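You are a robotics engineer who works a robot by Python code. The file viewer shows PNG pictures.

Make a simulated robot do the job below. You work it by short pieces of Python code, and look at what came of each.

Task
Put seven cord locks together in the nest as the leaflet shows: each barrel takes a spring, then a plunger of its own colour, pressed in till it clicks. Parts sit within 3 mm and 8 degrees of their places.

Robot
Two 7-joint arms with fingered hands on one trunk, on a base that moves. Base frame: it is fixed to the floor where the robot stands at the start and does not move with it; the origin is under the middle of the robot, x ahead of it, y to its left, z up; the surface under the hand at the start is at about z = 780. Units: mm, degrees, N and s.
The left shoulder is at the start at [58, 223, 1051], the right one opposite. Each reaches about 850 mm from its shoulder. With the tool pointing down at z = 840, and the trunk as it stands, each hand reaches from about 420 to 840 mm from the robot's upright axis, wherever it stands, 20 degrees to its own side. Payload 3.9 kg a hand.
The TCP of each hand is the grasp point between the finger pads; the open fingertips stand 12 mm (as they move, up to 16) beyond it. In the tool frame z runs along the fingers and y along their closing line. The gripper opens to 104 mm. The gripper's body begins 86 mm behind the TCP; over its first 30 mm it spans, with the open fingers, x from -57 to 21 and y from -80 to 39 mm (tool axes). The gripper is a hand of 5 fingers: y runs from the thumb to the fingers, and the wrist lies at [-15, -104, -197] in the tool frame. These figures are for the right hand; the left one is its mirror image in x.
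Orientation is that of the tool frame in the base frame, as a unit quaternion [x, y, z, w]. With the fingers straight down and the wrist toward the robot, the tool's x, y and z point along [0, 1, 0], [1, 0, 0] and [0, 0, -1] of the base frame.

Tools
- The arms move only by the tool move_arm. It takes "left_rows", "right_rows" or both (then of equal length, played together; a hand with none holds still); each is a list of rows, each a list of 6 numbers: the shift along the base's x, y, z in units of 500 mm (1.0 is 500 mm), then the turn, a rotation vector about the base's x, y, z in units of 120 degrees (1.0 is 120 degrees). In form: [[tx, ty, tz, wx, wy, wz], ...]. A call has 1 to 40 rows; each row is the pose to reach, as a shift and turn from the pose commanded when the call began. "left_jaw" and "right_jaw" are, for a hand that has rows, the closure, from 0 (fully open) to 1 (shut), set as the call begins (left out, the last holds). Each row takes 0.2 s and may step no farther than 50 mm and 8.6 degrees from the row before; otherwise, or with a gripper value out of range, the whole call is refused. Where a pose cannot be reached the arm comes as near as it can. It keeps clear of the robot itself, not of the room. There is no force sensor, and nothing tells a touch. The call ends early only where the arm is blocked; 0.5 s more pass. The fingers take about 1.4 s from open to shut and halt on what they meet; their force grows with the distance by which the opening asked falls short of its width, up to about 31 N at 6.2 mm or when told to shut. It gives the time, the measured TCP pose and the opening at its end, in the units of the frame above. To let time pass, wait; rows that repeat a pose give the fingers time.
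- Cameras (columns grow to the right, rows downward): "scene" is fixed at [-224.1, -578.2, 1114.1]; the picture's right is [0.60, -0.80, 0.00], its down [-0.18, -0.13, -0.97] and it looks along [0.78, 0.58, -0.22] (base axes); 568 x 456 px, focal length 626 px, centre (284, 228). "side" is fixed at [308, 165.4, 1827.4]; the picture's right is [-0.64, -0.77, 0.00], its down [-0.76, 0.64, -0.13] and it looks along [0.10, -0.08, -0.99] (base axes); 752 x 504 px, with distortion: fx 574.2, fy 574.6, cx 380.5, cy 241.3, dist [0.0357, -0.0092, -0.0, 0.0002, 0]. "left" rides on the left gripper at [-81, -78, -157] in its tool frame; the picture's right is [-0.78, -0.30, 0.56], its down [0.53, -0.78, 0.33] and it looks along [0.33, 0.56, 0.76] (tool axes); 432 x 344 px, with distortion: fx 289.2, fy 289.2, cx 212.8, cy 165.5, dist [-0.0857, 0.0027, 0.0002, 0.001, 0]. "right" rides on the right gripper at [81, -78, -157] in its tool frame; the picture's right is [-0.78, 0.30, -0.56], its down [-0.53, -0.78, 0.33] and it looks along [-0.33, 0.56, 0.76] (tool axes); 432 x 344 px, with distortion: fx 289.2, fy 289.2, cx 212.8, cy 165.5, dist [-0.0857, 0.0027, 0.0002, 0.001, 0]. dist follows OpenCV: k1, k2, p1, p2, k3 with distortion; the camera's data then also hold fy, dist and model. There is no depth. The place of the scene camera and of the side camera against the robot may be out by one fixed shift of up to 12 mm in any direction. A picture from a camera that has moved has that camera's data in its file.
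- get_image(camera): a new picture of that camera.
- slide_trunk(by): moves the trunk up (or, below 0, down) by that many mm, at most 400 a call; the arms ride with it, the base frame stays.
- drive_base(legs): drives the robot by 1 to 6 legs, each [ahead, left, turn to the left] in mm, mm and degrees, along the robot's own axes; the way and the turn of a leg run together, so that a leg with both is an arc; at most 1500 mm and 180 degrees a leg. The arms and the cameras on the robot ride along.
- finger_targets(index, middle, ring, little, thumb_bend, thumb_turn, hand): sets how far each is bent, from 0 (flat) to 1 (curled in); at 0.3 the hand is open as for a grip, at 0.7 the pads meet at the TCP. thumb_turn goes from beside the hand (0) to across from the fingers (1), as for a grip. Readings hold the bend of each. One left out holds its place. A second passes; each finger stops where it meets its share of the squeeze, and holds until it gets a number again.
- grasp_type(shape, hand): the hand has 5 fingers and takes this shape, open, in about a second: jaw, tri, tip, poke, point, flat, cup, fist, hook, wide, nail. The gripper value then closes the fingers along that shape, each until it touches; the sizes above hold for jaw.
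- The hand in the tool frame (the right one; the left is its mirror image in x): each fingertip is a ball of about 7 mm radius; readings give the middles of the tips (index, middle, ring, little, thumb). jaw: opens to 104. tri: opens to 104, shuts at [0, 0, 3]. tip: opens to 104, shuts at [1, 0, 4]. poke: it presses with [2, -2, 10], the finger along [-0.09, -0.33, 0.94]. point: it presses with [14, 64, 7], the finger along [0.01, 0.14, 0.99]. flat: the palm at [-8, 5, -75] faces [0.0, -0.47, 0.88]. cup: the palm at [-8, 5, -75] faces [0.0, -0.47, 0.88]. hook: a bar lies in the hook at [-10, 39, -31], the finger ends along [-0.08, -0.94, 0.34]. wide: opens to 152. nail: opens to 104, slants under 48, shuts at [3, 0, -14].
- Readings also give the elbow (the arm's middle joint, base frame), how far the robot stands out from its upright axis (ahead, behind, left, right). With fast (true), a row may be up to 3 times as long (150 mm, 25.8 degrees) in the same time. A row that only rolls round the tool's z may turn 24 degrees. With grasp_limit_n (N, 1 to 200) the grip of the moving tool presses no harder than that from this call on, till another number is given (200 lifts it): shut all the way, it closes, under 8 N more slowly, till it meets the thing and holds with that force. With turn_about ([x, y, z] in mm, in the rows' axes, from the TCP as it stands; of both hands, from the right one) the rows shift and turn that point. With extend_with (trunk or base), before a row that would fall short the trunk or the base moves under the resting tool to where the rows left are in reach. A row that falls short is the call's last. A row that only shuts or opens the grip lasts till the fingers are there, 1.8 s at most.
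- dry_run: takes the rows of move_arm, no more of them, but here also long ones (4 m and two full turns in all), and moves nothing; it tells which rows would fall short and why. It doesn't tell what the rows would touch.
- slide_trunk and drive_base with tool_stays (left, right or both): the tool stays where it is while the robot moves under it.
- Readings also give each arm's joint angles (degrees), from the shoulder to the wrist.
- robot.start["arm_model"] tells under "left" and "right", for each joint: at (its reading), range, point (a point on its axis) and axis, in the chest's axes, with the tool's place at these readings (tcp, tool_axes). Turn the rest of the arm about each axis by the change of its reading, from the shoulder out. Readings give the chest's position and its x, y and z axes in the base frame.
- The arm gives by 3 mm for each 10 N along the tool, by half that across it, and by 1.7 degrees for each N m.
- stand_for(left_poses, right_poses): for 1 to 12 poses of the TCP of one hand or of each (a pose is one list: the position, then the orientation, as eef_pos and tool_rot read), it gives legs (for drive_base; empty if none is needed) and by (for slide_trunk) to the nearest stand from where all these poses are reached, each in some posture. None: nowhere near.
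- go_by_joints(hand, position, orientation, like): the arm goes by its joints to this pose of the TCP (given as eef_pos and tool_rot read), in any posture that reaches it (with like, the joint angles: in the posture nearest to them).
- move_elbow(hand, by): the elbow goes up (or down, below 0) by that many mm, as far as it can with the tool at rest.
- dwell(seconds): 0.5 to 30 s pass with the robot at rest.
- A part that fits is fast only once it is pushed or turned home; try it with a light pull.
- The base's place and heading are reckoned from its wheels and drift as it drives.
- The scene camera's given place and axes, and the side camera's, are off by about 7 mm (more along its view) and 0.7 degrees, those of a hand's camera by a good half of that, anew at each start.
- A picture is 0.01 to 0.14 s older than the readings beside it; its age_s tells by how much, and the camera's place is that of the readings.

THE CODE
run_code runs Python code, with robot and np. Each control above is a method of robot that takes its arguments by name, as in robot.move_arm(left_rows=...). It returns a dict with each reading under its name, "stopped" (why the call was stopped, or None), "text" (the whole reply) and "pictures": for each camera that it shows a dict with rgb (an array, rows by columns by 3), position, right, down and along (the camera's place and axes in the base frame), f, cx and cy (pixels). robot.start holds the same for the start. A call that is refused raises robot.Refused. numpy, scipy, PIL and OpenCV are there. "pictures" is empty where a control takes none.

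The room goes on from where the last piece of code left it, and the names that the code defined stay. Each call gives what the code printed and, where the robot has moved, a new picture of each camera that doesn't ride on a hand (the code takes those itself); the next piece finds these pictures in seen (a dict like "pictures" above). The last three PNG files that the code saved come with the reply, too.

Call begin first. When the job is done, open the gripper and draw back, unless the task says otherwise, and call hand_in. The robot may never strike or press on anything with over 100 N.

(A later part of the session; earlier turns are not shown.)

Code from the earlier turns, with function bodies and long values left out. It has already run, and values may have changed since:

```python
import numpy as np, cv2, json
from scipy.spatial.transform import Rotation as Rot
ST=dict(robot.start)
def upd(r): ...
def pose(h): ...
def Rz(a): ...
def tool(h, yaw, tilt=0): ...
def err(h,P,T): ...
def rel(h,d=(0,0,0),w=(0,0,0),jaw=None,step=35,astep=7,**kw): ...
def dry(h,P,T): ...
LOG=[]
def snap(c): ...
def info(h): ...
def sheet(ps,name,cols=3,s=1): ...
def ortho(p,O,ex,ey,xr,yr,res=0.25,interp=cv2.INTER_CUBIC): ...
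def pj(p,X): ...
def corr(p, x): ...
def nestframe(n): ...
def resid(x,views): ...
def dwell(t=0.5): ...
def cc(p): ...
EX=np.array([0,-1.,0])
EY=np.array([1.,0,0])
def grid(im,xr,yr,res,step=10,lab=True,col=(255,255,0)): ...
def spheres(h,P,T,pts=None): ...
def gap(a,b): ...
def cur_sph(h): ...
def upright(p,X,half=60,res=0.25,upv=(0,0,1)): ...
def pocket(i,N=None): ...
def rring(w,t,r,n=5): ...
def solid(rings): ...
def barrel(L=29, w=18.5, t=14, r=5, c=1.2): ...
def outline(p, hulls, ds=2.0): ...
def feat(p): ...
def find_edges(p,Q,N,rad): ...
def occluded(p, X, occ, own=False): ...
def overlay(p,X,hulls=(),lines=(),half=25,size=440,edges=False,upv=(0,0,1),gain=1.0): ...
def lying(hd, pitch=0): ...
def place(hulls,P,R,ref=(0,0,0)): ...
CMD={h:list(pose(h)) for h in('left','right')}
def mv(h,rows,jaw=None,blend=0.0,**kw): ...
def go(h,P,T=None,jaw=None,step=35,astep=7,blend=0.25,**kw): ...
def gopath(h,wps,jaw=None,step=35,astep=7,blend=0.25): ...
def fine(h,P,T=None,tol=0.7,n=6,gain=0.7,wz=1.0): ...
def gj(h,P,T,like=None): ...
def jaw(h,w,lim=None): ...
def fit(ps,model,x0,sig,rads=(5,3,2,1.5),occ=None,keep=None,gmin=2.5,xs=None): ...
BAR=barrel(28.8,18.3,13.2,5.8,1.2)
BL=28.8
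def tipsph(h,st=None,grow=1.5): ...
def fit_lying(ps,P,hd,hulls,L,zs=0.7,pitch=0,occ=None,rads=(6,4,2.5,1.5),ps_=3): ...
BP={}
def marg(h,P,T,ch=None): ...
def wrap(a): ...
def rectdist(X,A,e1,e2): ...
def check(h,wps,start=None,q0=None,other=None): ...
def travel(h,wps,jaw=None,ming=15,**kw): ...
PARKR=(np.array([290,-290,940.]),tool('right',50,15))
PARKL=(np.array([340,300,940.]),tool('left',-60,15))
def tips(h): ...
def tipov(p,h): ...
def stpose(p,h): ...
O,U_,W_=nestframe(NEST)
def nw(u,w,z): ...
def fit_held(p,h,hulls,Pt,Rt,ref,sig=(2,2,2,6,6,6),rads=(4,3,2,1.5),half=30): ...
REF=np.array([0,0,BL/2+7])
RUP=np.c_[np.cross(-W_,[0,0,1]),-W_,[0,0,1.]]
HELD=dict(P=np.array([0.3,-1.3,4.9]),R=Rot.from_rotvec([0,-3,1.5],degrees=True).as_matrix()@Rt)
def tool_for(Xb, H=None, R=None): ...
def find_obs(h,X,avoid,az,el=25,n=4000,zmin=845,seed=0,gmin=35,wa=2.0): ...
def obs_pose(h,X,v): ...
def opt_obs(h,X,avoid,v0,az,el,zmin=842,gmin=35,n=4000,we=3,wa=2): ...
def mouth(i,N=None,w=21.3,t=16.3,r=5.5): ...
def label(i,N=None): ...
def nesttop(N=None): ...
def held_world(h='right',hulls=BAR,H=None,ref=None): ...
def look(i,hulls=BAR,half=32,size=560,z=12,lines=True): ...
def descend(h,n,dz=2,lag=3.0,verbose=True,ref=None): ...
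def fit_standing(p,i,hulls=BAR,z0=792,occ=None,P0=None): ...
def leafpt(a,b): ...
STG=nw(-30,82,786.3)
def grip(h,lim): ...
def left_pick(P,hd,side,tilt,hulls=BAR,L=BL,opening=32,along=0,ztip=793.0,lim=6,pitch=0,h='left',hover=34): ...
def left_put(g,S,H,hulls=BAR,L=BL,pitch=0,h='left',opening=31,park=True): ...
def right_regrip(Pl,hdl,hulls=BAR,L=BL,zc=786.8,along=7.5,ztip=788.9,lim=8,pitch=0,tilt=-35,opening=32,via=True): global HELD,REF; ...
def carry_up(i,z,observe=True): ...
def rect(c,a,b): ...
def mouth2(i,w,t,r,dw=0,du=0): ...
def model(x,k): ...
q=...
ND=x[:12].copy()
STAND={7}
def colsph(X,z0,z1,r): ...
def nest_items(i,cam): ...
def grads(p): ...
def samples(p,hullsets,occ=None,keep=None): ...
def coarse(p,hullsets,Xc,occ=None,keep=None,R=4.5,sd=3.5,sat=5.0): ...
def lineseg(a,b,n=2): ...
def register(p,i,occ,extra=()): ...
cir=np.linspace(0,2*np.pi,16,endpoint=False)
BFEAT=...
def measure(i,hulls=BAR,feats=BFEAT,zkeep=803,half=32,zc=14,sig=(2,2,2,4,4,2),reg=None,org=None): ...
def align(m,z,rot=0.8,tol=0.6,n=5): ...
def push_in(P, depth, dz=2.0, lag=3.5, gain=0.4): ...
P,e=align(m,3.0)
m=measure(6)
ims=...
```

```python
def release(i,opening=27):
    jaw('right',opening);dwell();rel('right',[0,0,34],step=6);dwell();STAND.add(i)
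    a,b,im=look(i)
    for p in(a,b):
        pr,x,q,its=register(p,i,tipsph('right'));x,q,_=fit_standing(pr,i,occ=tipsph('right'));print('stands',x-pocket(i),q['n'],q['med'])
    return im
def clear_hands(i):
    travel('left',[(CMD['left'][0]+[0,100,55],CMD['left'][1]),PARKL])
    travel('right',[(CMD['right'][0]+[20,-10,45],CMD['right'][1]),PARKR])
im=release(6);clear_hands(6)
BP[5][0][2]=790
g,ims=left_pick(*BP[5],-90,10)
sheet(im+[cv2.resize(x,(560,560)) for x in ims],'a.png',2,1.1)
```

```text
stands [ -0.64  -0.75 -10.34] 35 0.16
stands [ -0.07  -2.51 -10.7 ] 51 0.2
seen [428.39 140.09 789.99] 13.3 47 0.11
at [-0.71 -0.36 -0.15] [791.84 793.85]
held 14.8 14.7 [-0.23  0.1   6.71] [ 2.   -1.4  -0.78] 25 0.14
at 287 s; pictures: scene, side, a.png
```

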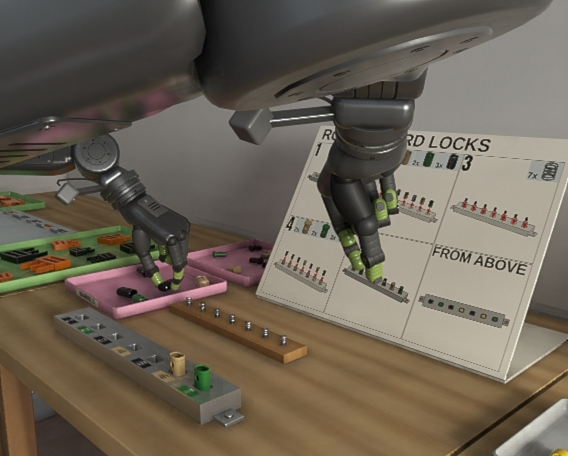

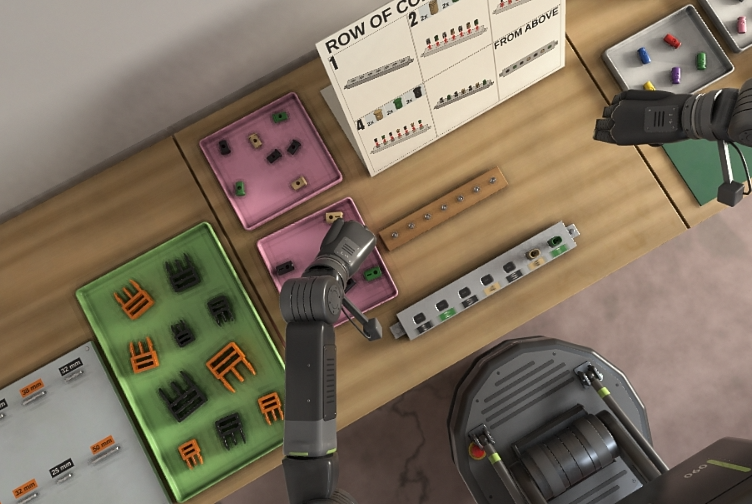

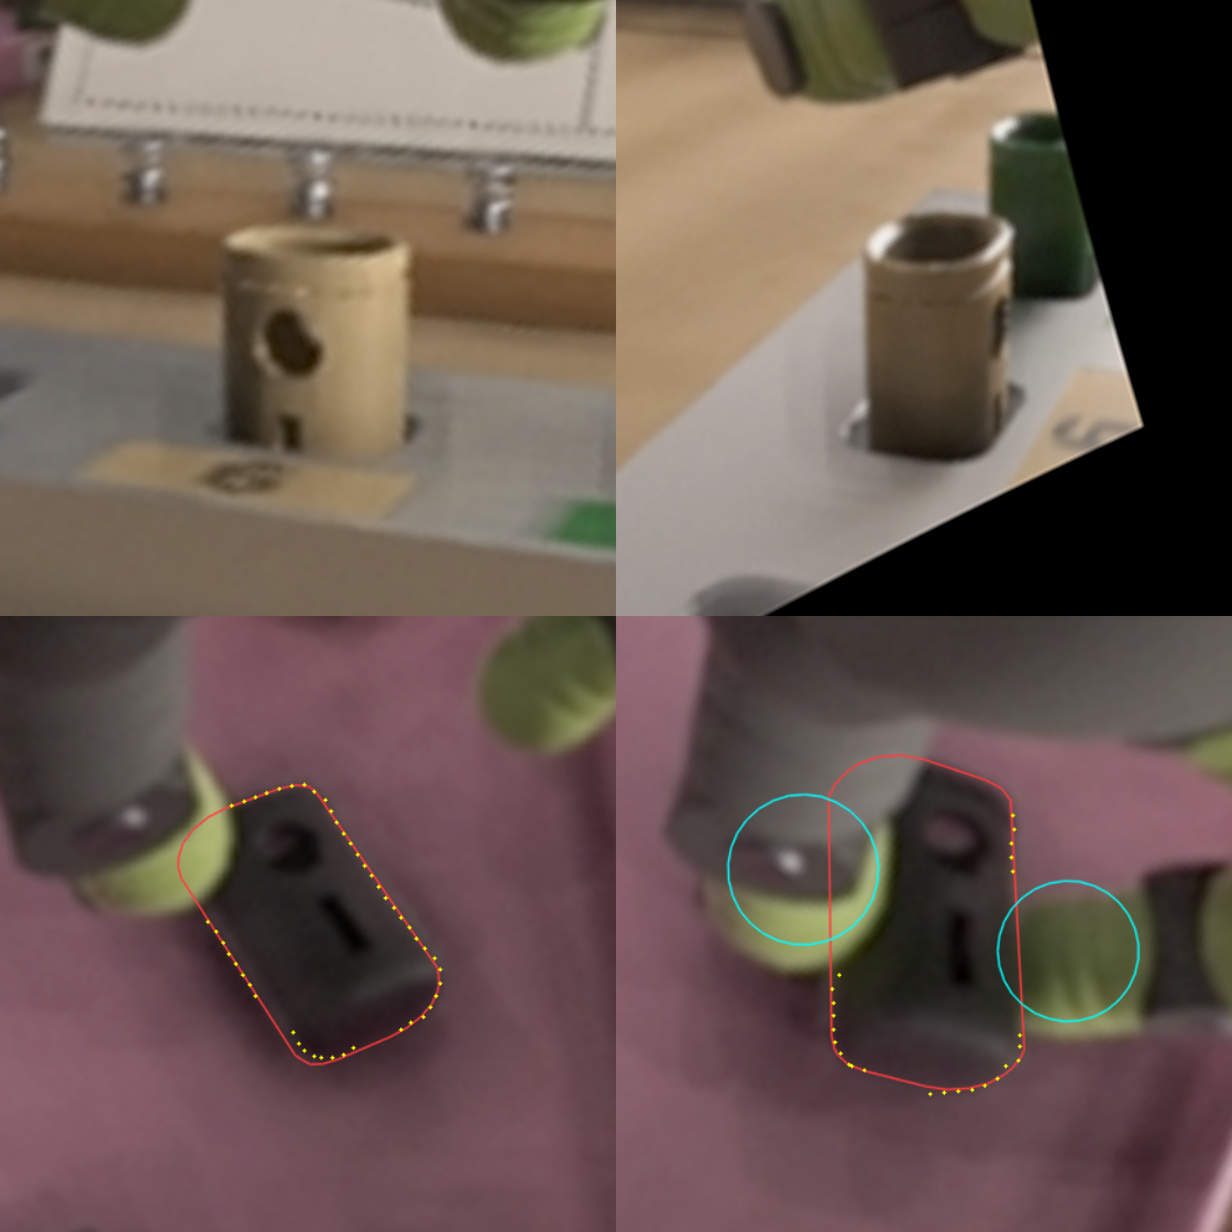

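```python
info('right')
PARKR=(np.array([340,-270,940.]),tool('right',45,10))
travel('right',[PARKR]);upd(robot.move_elbow(hand='right',by=-90));CMD['right']=list(pose('right'));info('right')
Pl,hdl,im1=left_put(g,STG,-20)
g2,im2=left_pick(np.r_[Pl[:2],786.8],hdl,90,5,h='right',ztip=789.2)
sheet(im1+im2,'a.png',3,1.2)
```

```text
right pos [290.9, -289.0, 939.6] q [128.6, 53.3, -117.8, 97.6, 108.4, -45.4, -26.4] w 26.9 tips [0.0, 21.7, 4.0] [0.7, -22.1, 2.9] elbow [-80.0, -477.7, 1156.6]
right pos [339.6, -270.0, 939.9] q [102.0, 46.0, -80.5, 84.8, 92.9, -63.6, -19.2] w 26.9 tips [0.0, 21.7, 4.0] [0.7, -22.1, 2.9] elbow [-17.6, -457.7, 1078.0]
put [-0.81  1.97  0.59] 14.7
lies [317.36   4.5  785.87] -18.8 47 0.18
seen [317.45   5.15 786.62] -19.6 56 0.24
at [-0.93  1.17  0.41] [789.45 790.23]
held 13.8 13.5 [ 1.46 -0.87  7.31] [ 1.94  1.05 -0.26] 31 0.13
at 311 s; pictures: scene, side, a.png
```

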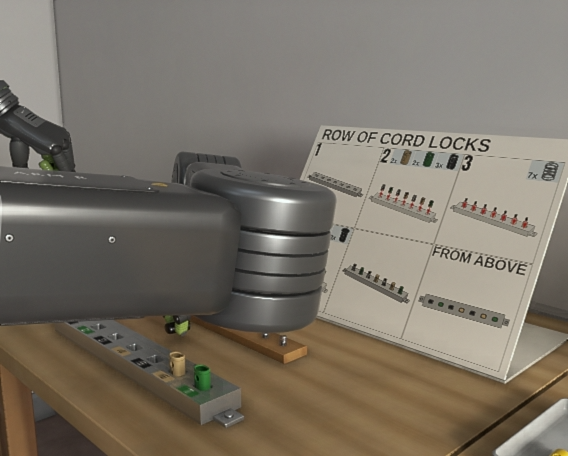

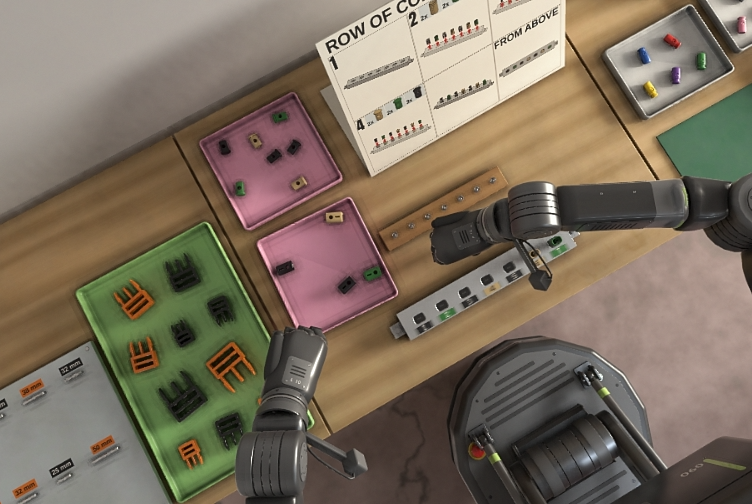

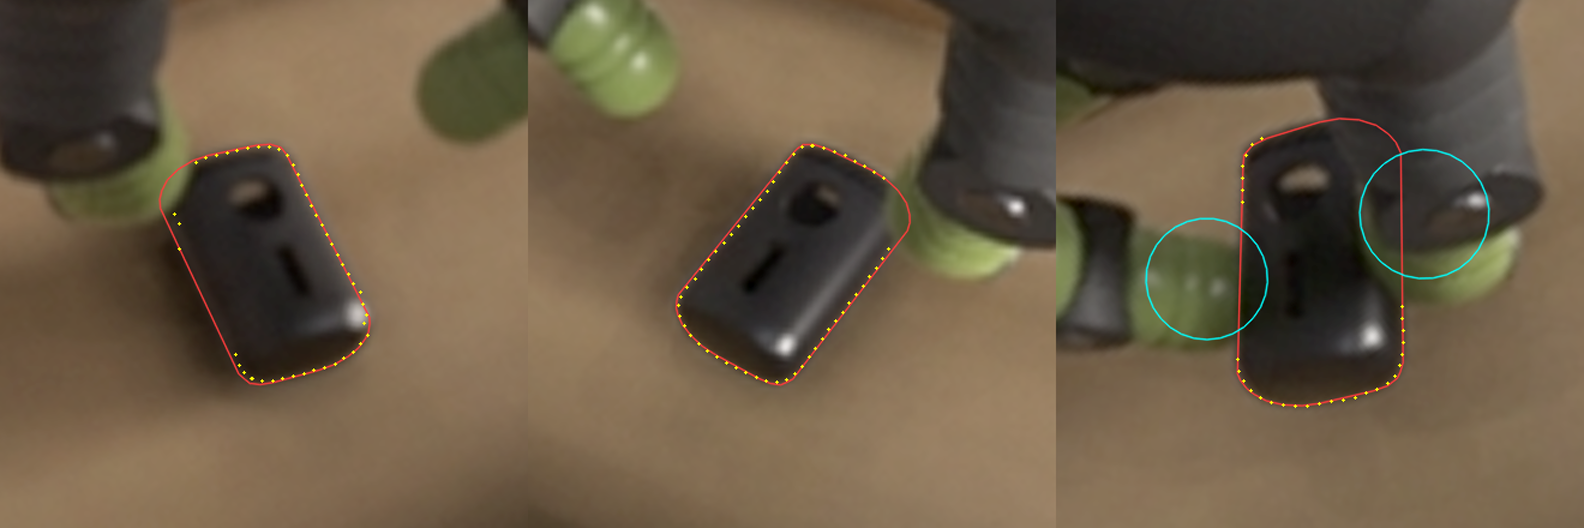

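```python
def turn_put(g,S,H,h='right',hulls=BAR,L=BL,pitch=0,opening=31):
    Td=tool(h,wrap(H+g['side']),g['tilt']);Pd=S-Td@g['P']
    travel(h,[(CMD[h][0]+[0,0,22],CMD[h][1]),(Pd+[0,0,32],Td),(Pd+[0,0,12],Td)],step=25,astep=6);fine(h,Pd+[0,0,12],Td,1.5,2)
    rel(h,[0,0,Pd[2]-0.3-CMD[h][0][2]],step=3);print('put',pose(h)[0]-Pd,ST[h+'_width'])
    jaw(h,opening);dwell();rel(h,[0,0,28],step=8);dwell()
    a=cc(snap(h));Pl,hdl,q,ims=fit_lying([a],S,H,hulls,L,occ=tipsph(h),zs=0.5,pitch=pitch);print('lies',Pl,round(hdl,1),q['n'],q['med'])
    rel(h,[0,0,25]);return Pl,hdl,ims
Pl,hdl,im1=turn_put(g2,np.r_[STG[:2],786.8],-95)
im2=right_regrip(Pl,hdl,via=False)
carry_up(5,9);m=measure(5)
sheet(im1+im2,'a.png',3,1.1);sheet(m['ims'],'b.png',2,1.2)
```

```text
put [-0.11  2.19 -0.08] 14.0
lies [320.59   8.26 786.54] -95.6 49 0.12
seen [319.54   8.07 786.66] -94.9 62 0.25
at [2.88 1.74 0.53] [788.17 790.6 ]
held 18.6 18.6 [-1.65 -2.5   6.82] [1.7  1.53 0.09] 42 0.13
right shift [ 0.43 -0.24 -0.17] 236 0.24 | left shift [ 0.45 -1.11  0.4 ] 51 0.19 | 
 bottom u -1.8 w -2.8 z 12.0; turn needed about u -0.8 w -2.3 z -3.5; dz 0.6 108 0.23
at 341 s; pictures: scene, side, a.png, b.png
```

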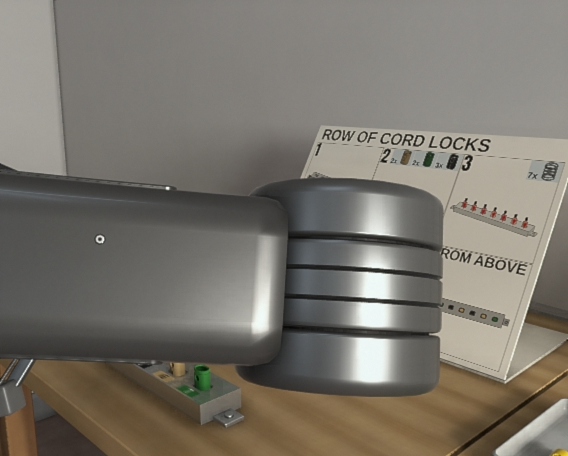

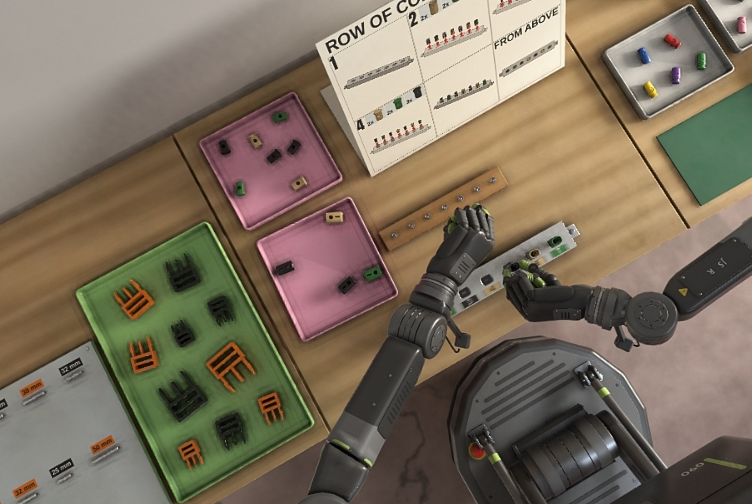

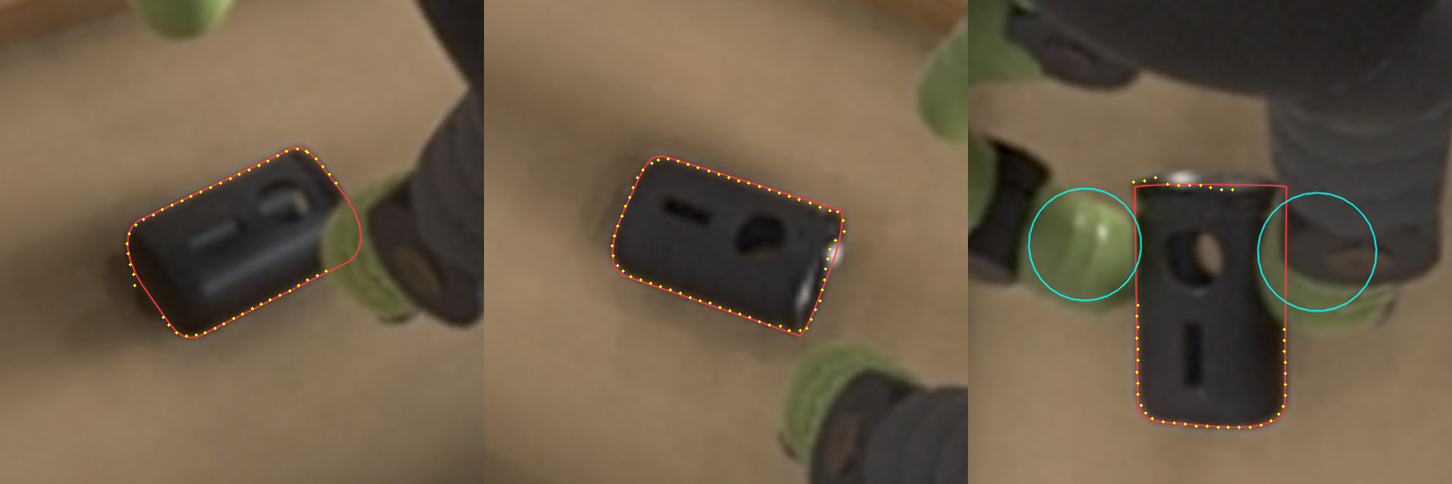

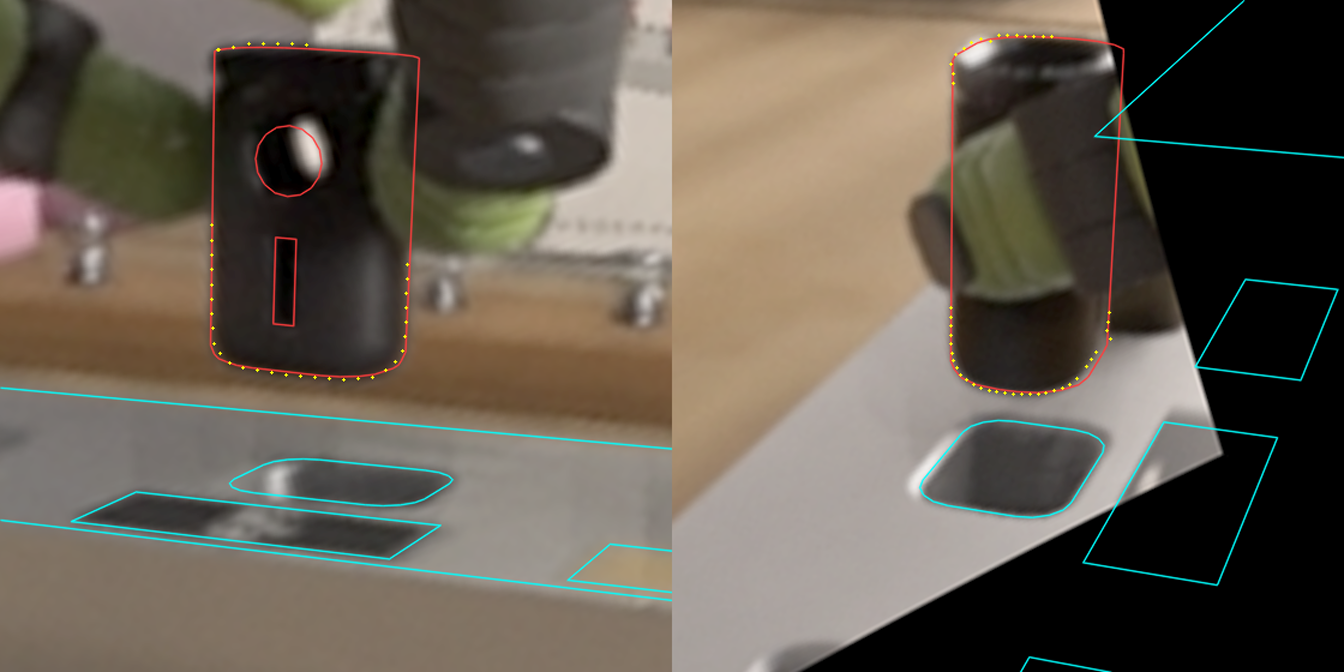

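```python
def insert_barrel(i,m):
    for k in range(4):
        m['w'][2]*=0.6
        P,e=align(m,3.0,rot=0.8 if k==0 else 0.5);dwell();m=measure(i)
        if np.hypot(m['d']@U_,m['d']@W_)<1.2 and np.abs(m['w'][:2]).max()<2.5:break
    else:
        sheet(m['ims'],'a.png',2,1.2);raise RuntimeError('not aligned')
    P=m['P']-m['d']+[0,0,m['d'][2]]
    ok=push_in(P,m['d'][2]+9.0);depth=P[2]-pose('right')[0][2]-m['d'][2];print('depth',depth)
    a,b,im=look(i)
    if depth<7: sheet(m['ims']+im,'a.png',2,1.2);raise RuntimeError('not in')
    return m['ims']+im
ims=insert_barrel(5,m);ims+=release(5)
sheet(ims,'a.png',3,1)
```

```text
right shift [ 0.63 -1.08 -0.11] 231 0.26 | left shift [ 0.36 -1.17  0.04] 39 0.16 | 
 bottom u -0.1 w -0.5 z 2.6; turn needed about u 0.2 w -1.1 z -1.5; dz 0.8 103 0.16
(-0.5 -0.2 -2.6|-0.5) (1.3 -0.8 -3.4|0.7) (0.5 0.1 -5.9|0.2) (-1.1 0.3 -8.1|-0.0) (-1.0 0.2 -11.5|-1.4) (-0.4 -0.1 -12.7|-1.1) 
depth 10.061812079900278
stands [ 0.99  0.19 -9.26] 36 0.12
stands [  0.52  -2.57 -10.89] 50 0.25
at 351 s; pictures: scene, side, a.png
```

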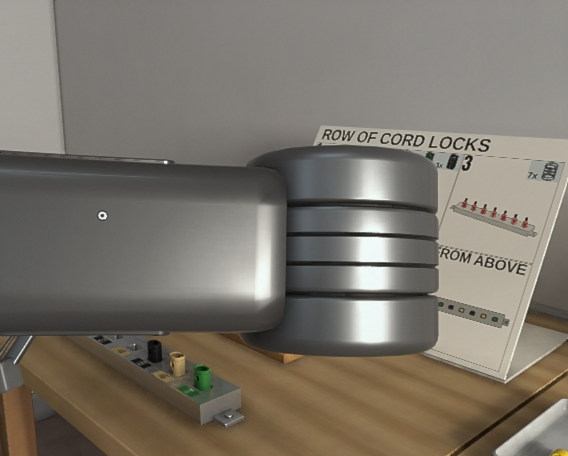

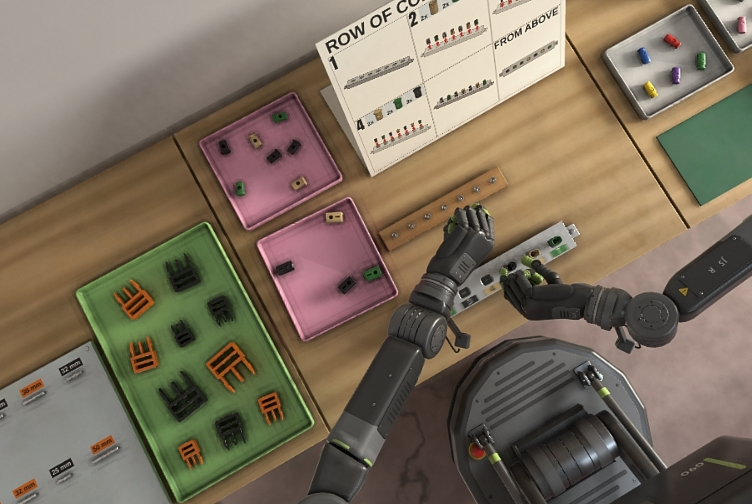

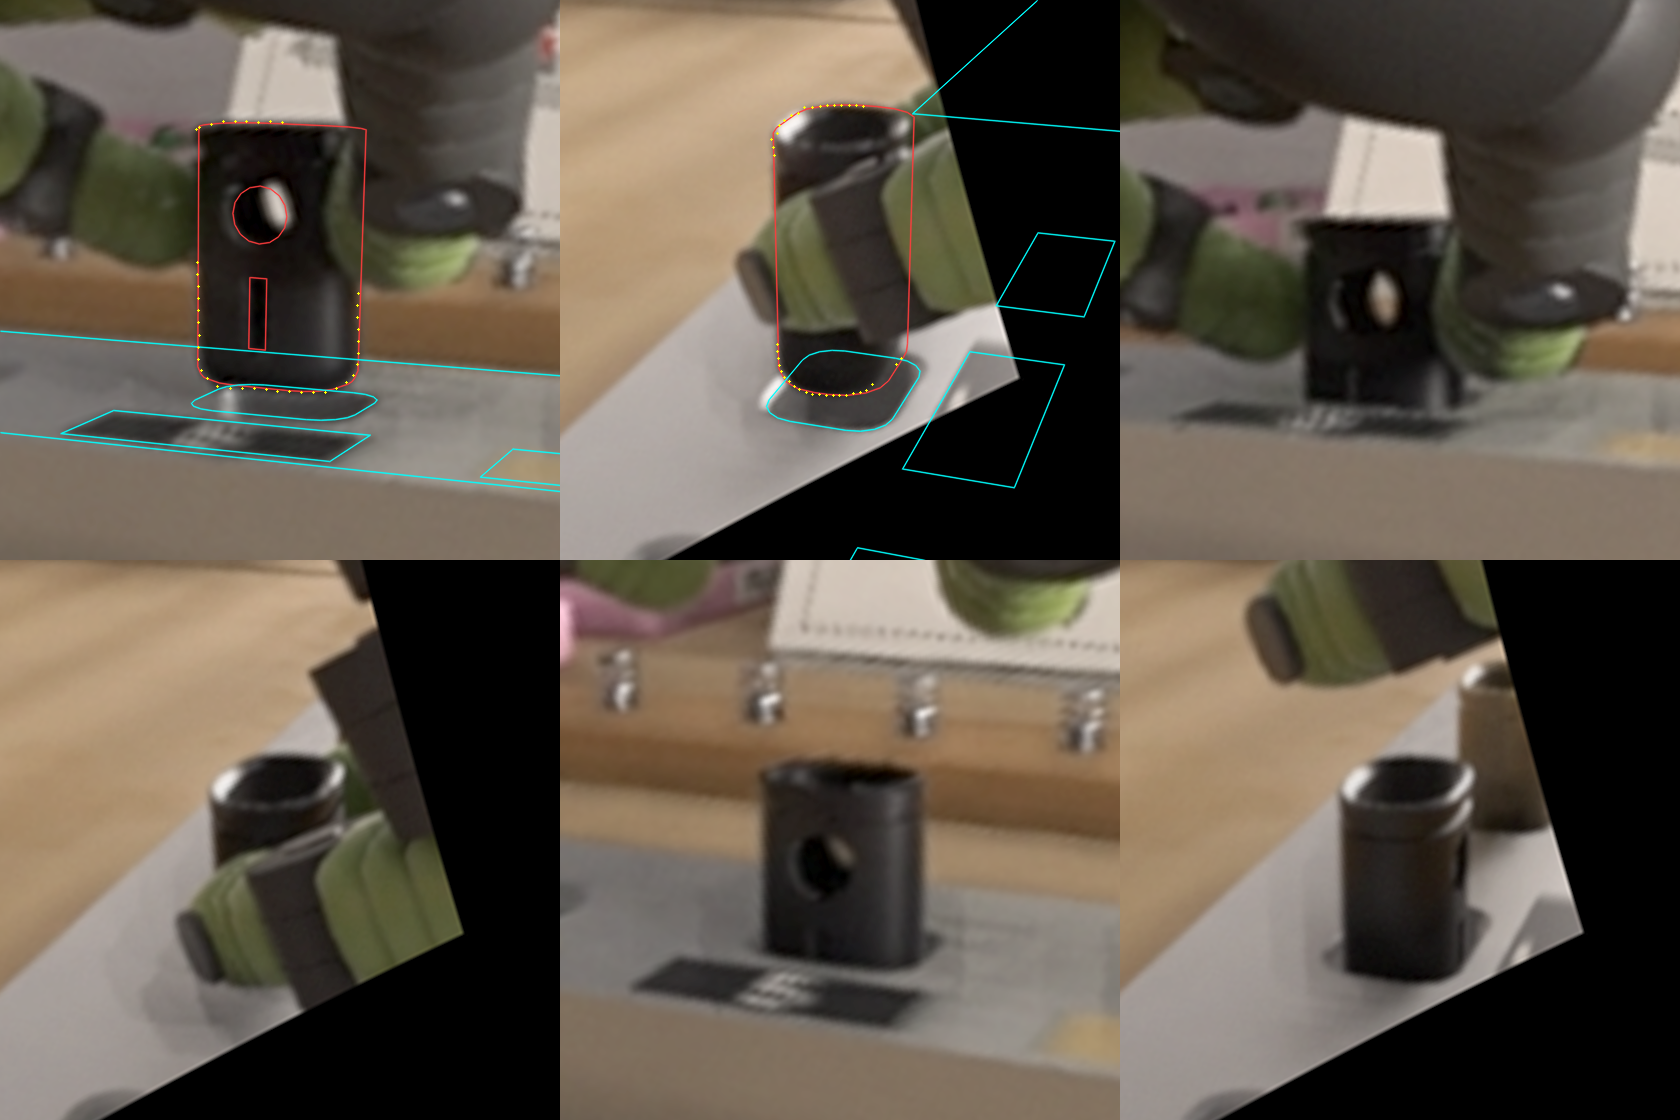

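```python
def elbow_down(h,zmax=1085):
    if ST[h+'_elbow'][2]>zmax:
        upd(robot.move_elbow(hand=h,by=float(zmax-35-ST[h+'_elbow'][2])));CMD[h]=list(pose(h))
def clear_hands(i=None):
    travel('left',[(CMD['left'][0]+[0,100,55],CMD['left'][1]),PARKL])
    travel('right',[(CMD['right'][0]+[20,-10,45],CMD['right'][1]),PARKR]);elbow_down('right')
clear_hands()
P,hd=BP[4];P[2]=790
vv=[]
for T,off in[(tool('left',-33,0),[10,25,45]),(tool('left',-90,10),[30,10,45])]:
    travel('left',[(P+off+[0,0,30],T),(P+off,T)],jaw=1-32/104);dwell();vv.append(cc(snap('left')))
P,hd,q,im=fit_lying(vv,P,hd,BAR,BL,zs=0.3);print(P,hd,q['n'],q['med']);BP[4]=(P,hd)
ims=[]
for z in(783.5,800):
    for p in vv:
        im=grid(ortho(p,[P[0],P[1],z],EX,EY,(-50,50),(-50,50),0.18),(-50,50),(-50,50),0.18);ims.append(im)
sheet(ims,'a.png',2,1.2)
```

```text
Traceback (most recent call last):
  File "code51", line 12, in <module>
    travel('left',[(P+off+[0,0,30],T),(P+off,T)],jaw=1-32/104);dwell();vv.append(cc(snap('left')))
    ~~~~~~^^^^^^^^^^^^^^^^^^^^^^^^^^^^^^^^^^^^^^^^^^^^^^^^^^^^
  File "code24", line 20, in travel
    if c['hand']<ming or c['leaf']<20 or c['low']<28 or c['ikerr']>6: raise RuntimeError('path check '+str(c))
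                                                                      ^^^^^^^^^^^^^^^^^^^^^^^^^^^^^^^^^^^^^^^^
RuntimeError: path check {'hand': 338, 'leaf': 84, 'low': 153, 'marg': 20, 'ikerr': 24, 'cam': 952}
at 361 s; pictures: scene, side
```

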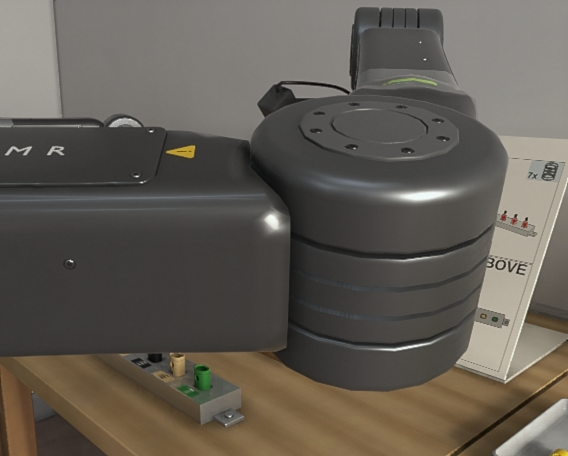

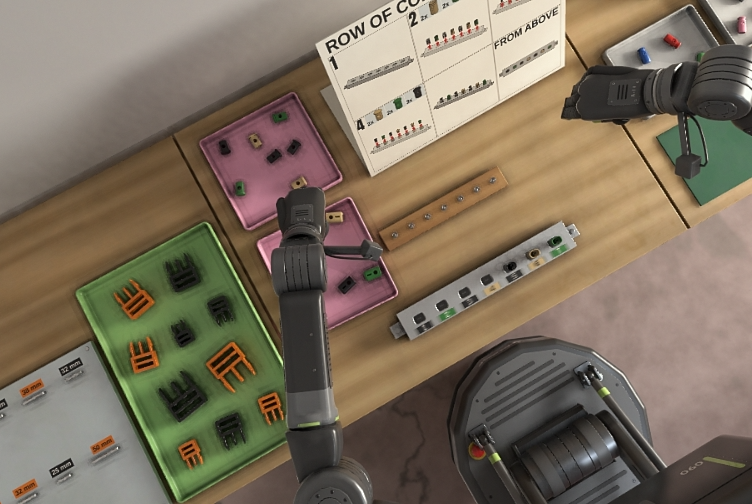

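```python
T=tool('left',-75,30);off=np.array([10,10,50])
travel('left',[(P+off,T)]);dwell();vv.append(cc(snap('left')))
P,hd,q,im=fit_lying(vv,P,hd,BAR,BL,zs=0.3);print(P,hd,q['n'],q['med']);BP[4]=(P,hd)
ims=[]
for z in(783.5,800):
    for p in vv:
        im=grid(ortho(p,[P[0],P[1],z],EX,EY,(-50,50),(-50,50),0.18),(-50,50),(-50,50),0.18)
        H=place(BAR,P,lying(hd),(0,0,BL/2))[0];uv=np.c_[(50-(H[:,1]-P[1]))/0.18,(50-(H[:,0]-P[0]))/0.18]
        cv2.polylines(im,[cv2.convexHull(uv.astype(np.int32))],True,(255,0,0),1);ims.append(im)
sheet(ims,'a.png',2,1.2)
```

```text
[493.4  124.96 790.27] 55.62550075359836 129 0.24
at 364 s; pictures: scene, side, a.png
```

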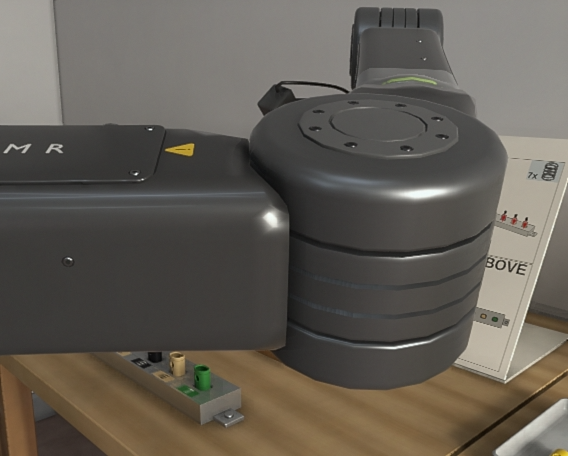

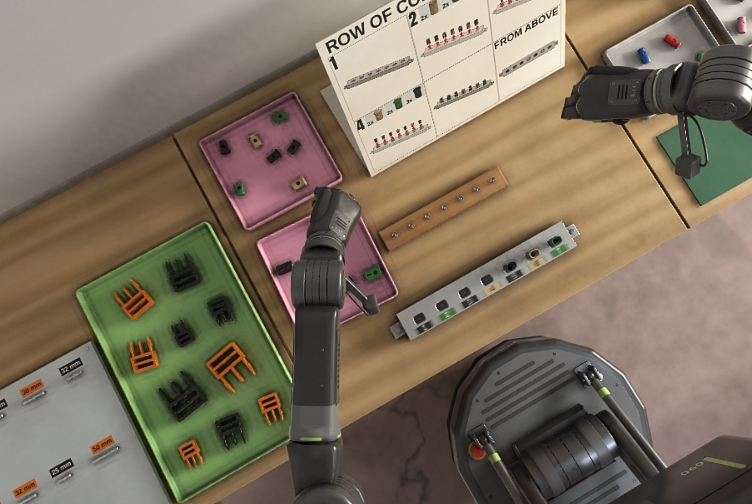

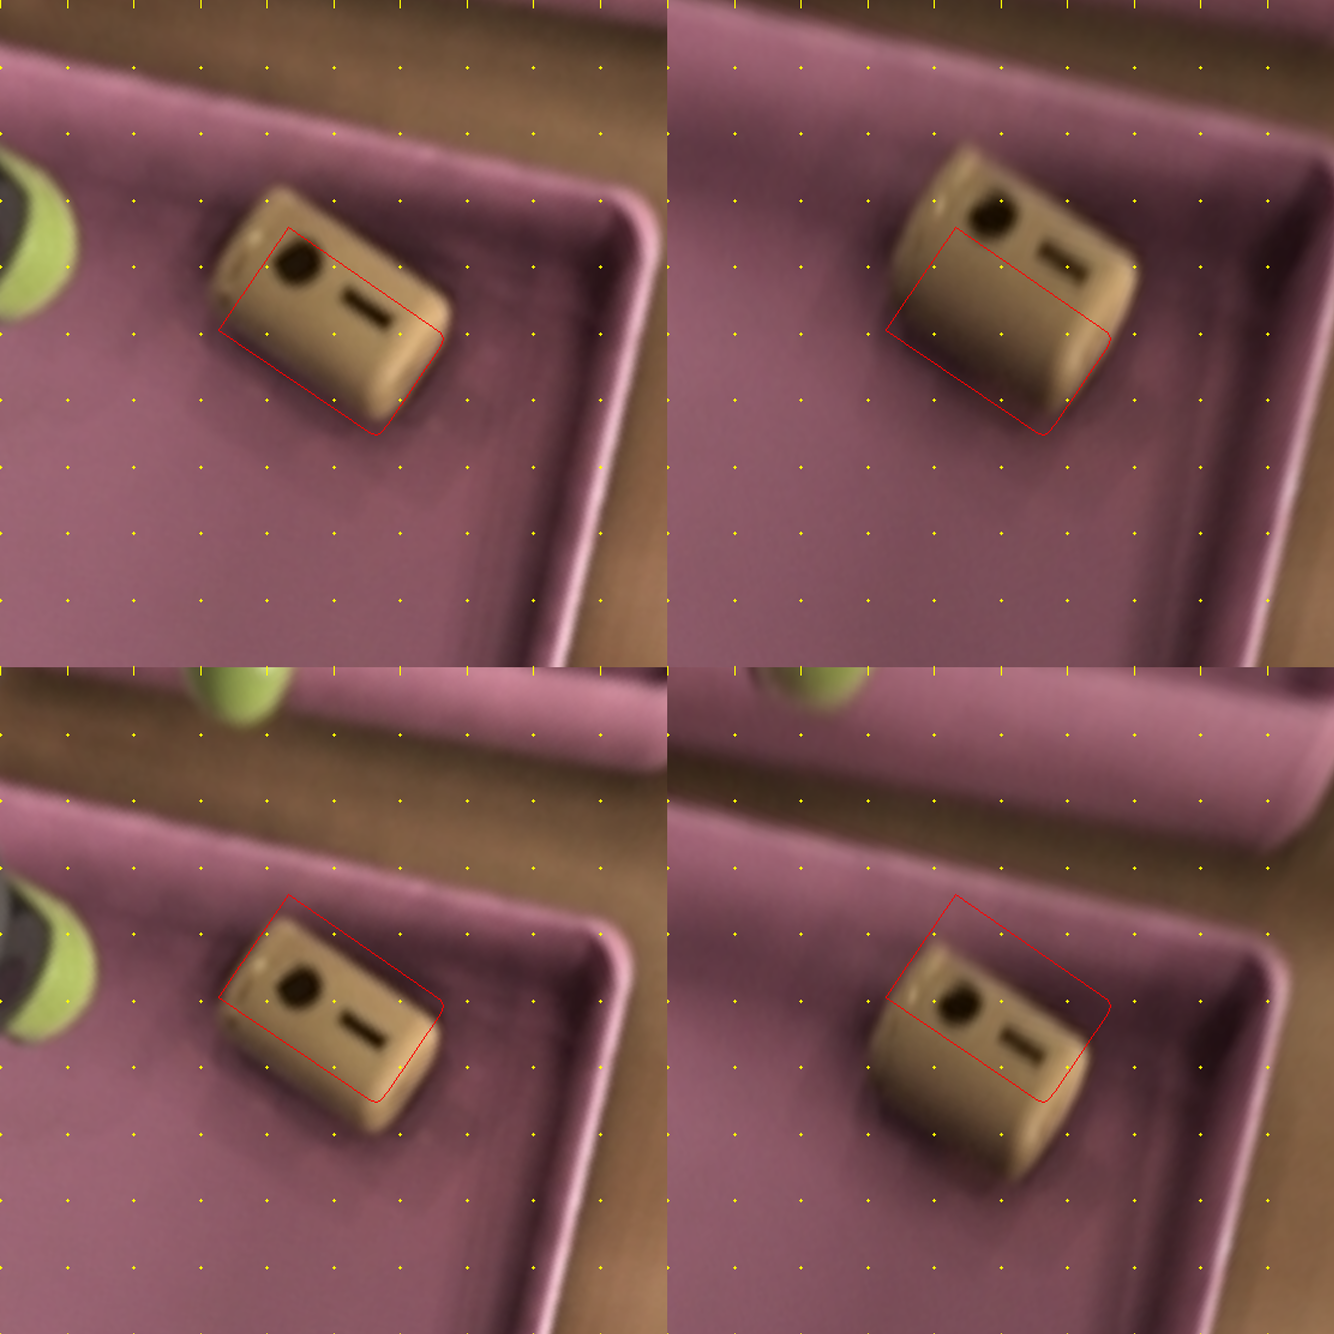

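```python
T=tool('left',hd-90,8);yv=T[:,1];hv=Rz(hd)@[1,0,0]
travel('left',[(P+[-10,7,60],T)],jaw=1-40/104);dwell();info('left')
it=np.array(ST['left_fingertips'][0])
Xi=P+yv*14.3-hv*1.5;Xi[2]=798.5;G=Xi-T@it
go('left',G+[0,0,12],T,step=12);print(fine('left',G+[0,0,12],T,0.8,4))
rel('left',[0,0,G[2]-CMD['left'][0][2]],step=3);print(pose('left')[0]-G,tips('left'))
a=cc(snap('left'))
rel('left',-yv*16,step=3);print(pose('left')[0]-G,tips('left'))
b=cc(snap('left'))
rel('left',yv*2+[0,0,5],step=3);rel('left',[0,0,28],step=8);dwell();c=cc(snap('left'))
P2,hd2,q,im=fit_lying([c],P-yv*13,hd,BAR,BL,occ=tipsph('left'),zs=0.3,rads=(8,5,3,2,1.5));print(P2,hd2,q)
sheet([overlay(p,P,half=45,gain=1.3) for p in(a,b)]+im,'a.png',3,1.2)
```

```text
left pos [485.6, 132.6, 850.7] q [98.9, 37.8, -90.2, 72.0, 75.0, -54.0, 11.8] w 39.2 tips [0.2, 26.8, 3.9] [-0.2, -28.2, 2.8] elbow [159.5, 377.9, 1052.5]
[0.31 0.17 0.43]
[-1.11  0.53 -0.23] [[503.19 116.09 798.31]
 [457.59 146.85 799.25]]
[-15.51  10.33  -0.13] [[488.79 125.89 798.41]
 [443.19 156.65 799.35]]
[476.45 135.46 790.38] 56.863611581848204 {'n': 61, 'med': 0.2, 'sd': array([0.22, 0.12, 0.29, 0.64, 0.49])}
at 374 s; pictures: scene, side, a.png
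```

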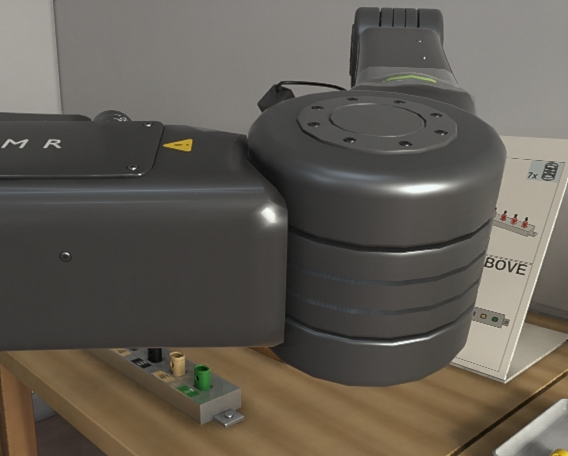

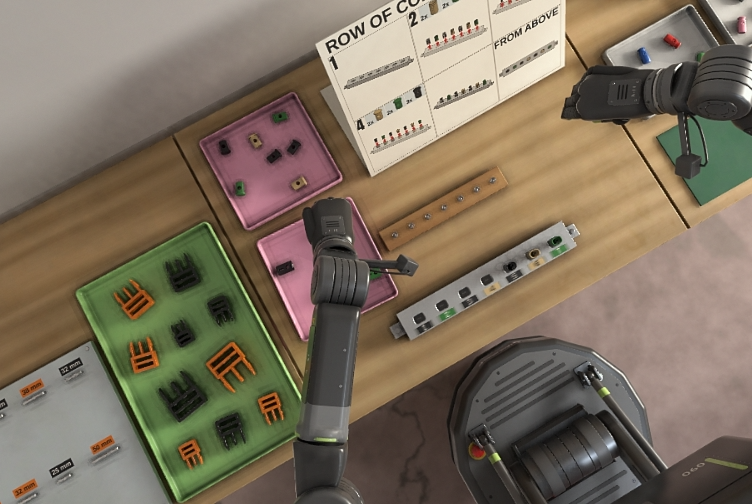

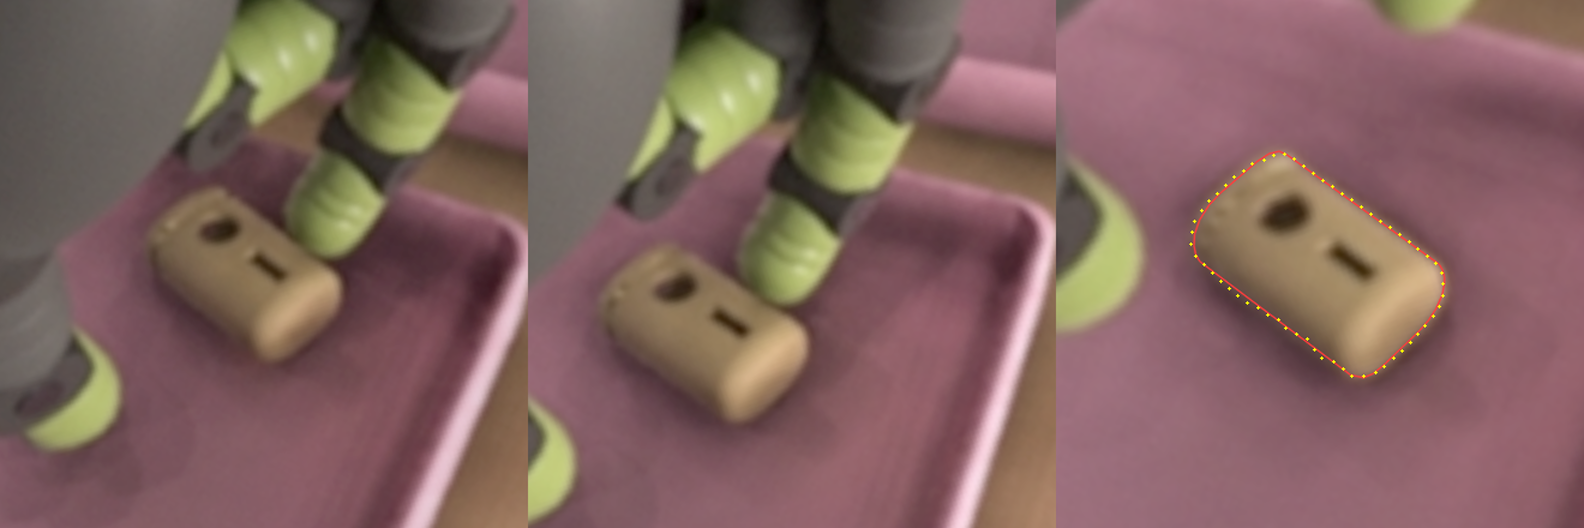

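```python
g,im0=left_pick(np.r_[P2[:2],790],hd2,-90,10)
Pl,hdl,im1=left_put(g,STG,-20)
g2,im2=left_pick(np.r_[Pl[:2],786.8],hdl,90,5,h='right',ztip=789.2)
Pl,hdl,im3=turn_put(g2,np.r_[STG[:2],786.8],-95)
im4=right_regrip(Pl,hdl,via=False)
sheet(im0+im1+im2+im3+im4,'a.png',4,0.9)
carry_up(4,9);m=measure(4);sheet(m['ims'],'b.png',2,1.2)
```

```text
seen [477.46 136.18 790.35] 57.1 61 0.24
at [ 1.15 -1.39 -0.75] [792.   792.29]
held 20.7 18.1 [-2.09 -1.95  5.74] [-1.13 -1.45  2.22] 34 0.11
put [-1.02 -1.09  0.95] 16.2
lies [318.58   4.12 786.24] -26.2 44 0.24
seen [318.64   0.6  786.93] -21.2 50 0.23
at [-1.43  2.62  3.51] [791.81 793.19]
Traceback (most recent call last):
  File "code54", line 4, in <module>
    g2,im2=left_pick(np.r_[Pl[:2],786.8],hdl,90,5,h='right',ztip=789.2)
           ~~~~~~~~~^^^^^^^^^^^^^^^^^^^^^^^^^^^^^^^^^^^^^^^^^^^^^^^^^^^
  File "code41", line 13, in left_pick
    if pose(h)[0][2]-G[2]>3: raise RuntimeError('held up')
                             ^^^^^^^^^^^^^^^^^^^^^^^^^^^^^
RuntimeError: held up
at 403 s; pictures: scene, side
```

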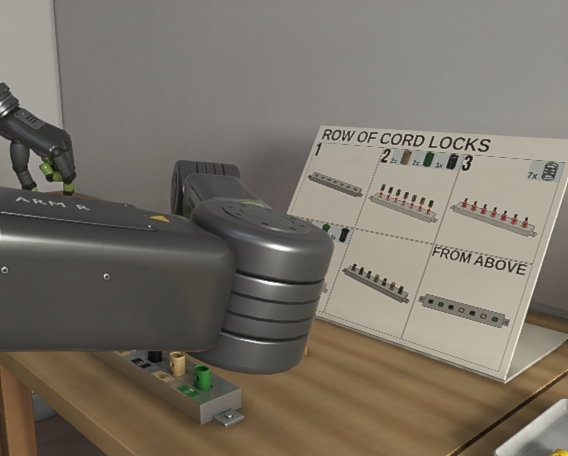

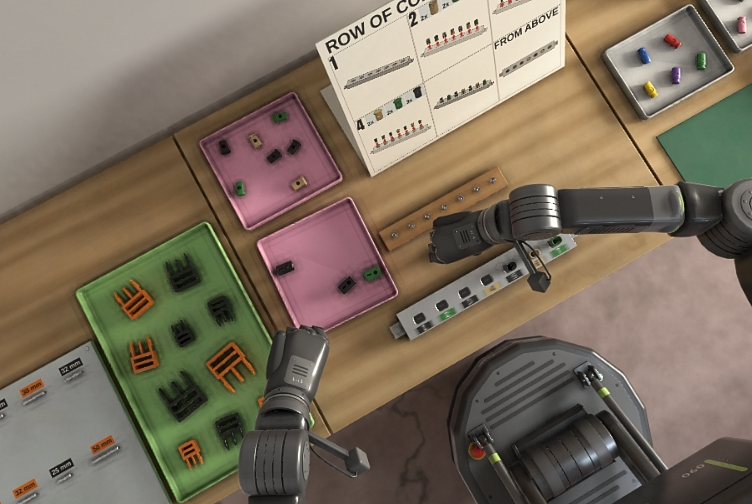

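```python
info('right');print(CMD['right'][0],pose('right')[0]);dwell();print(pose('right')[0])
a=cc(snap('right'));X=np.array([318.6,2,786.8])
sheet([overlay(a,X,lines=tipov(a,'right'),half=40,gain=1.2),overlay(cc(LOG[-2]),X,half=40,gain=1.2)]+im0+im1,'a.png',3,1.2)
```

```text
right pos [317.1, 3.8, 796.2] q [84.7, 16.1, -80.0, 80.0, 82.3, -56.5, -19.7] w 33.4 tips [-0.4, 22.7, 4.4] [-0.4, -23.8, 3.1] elbow [75.2, -324.5, 983.9]
[318.29   1.23 792.69] [317.1   3.8 796.2]
[317.    4.  796.4]
at 403 s; pictures: scene, side, a.png
```

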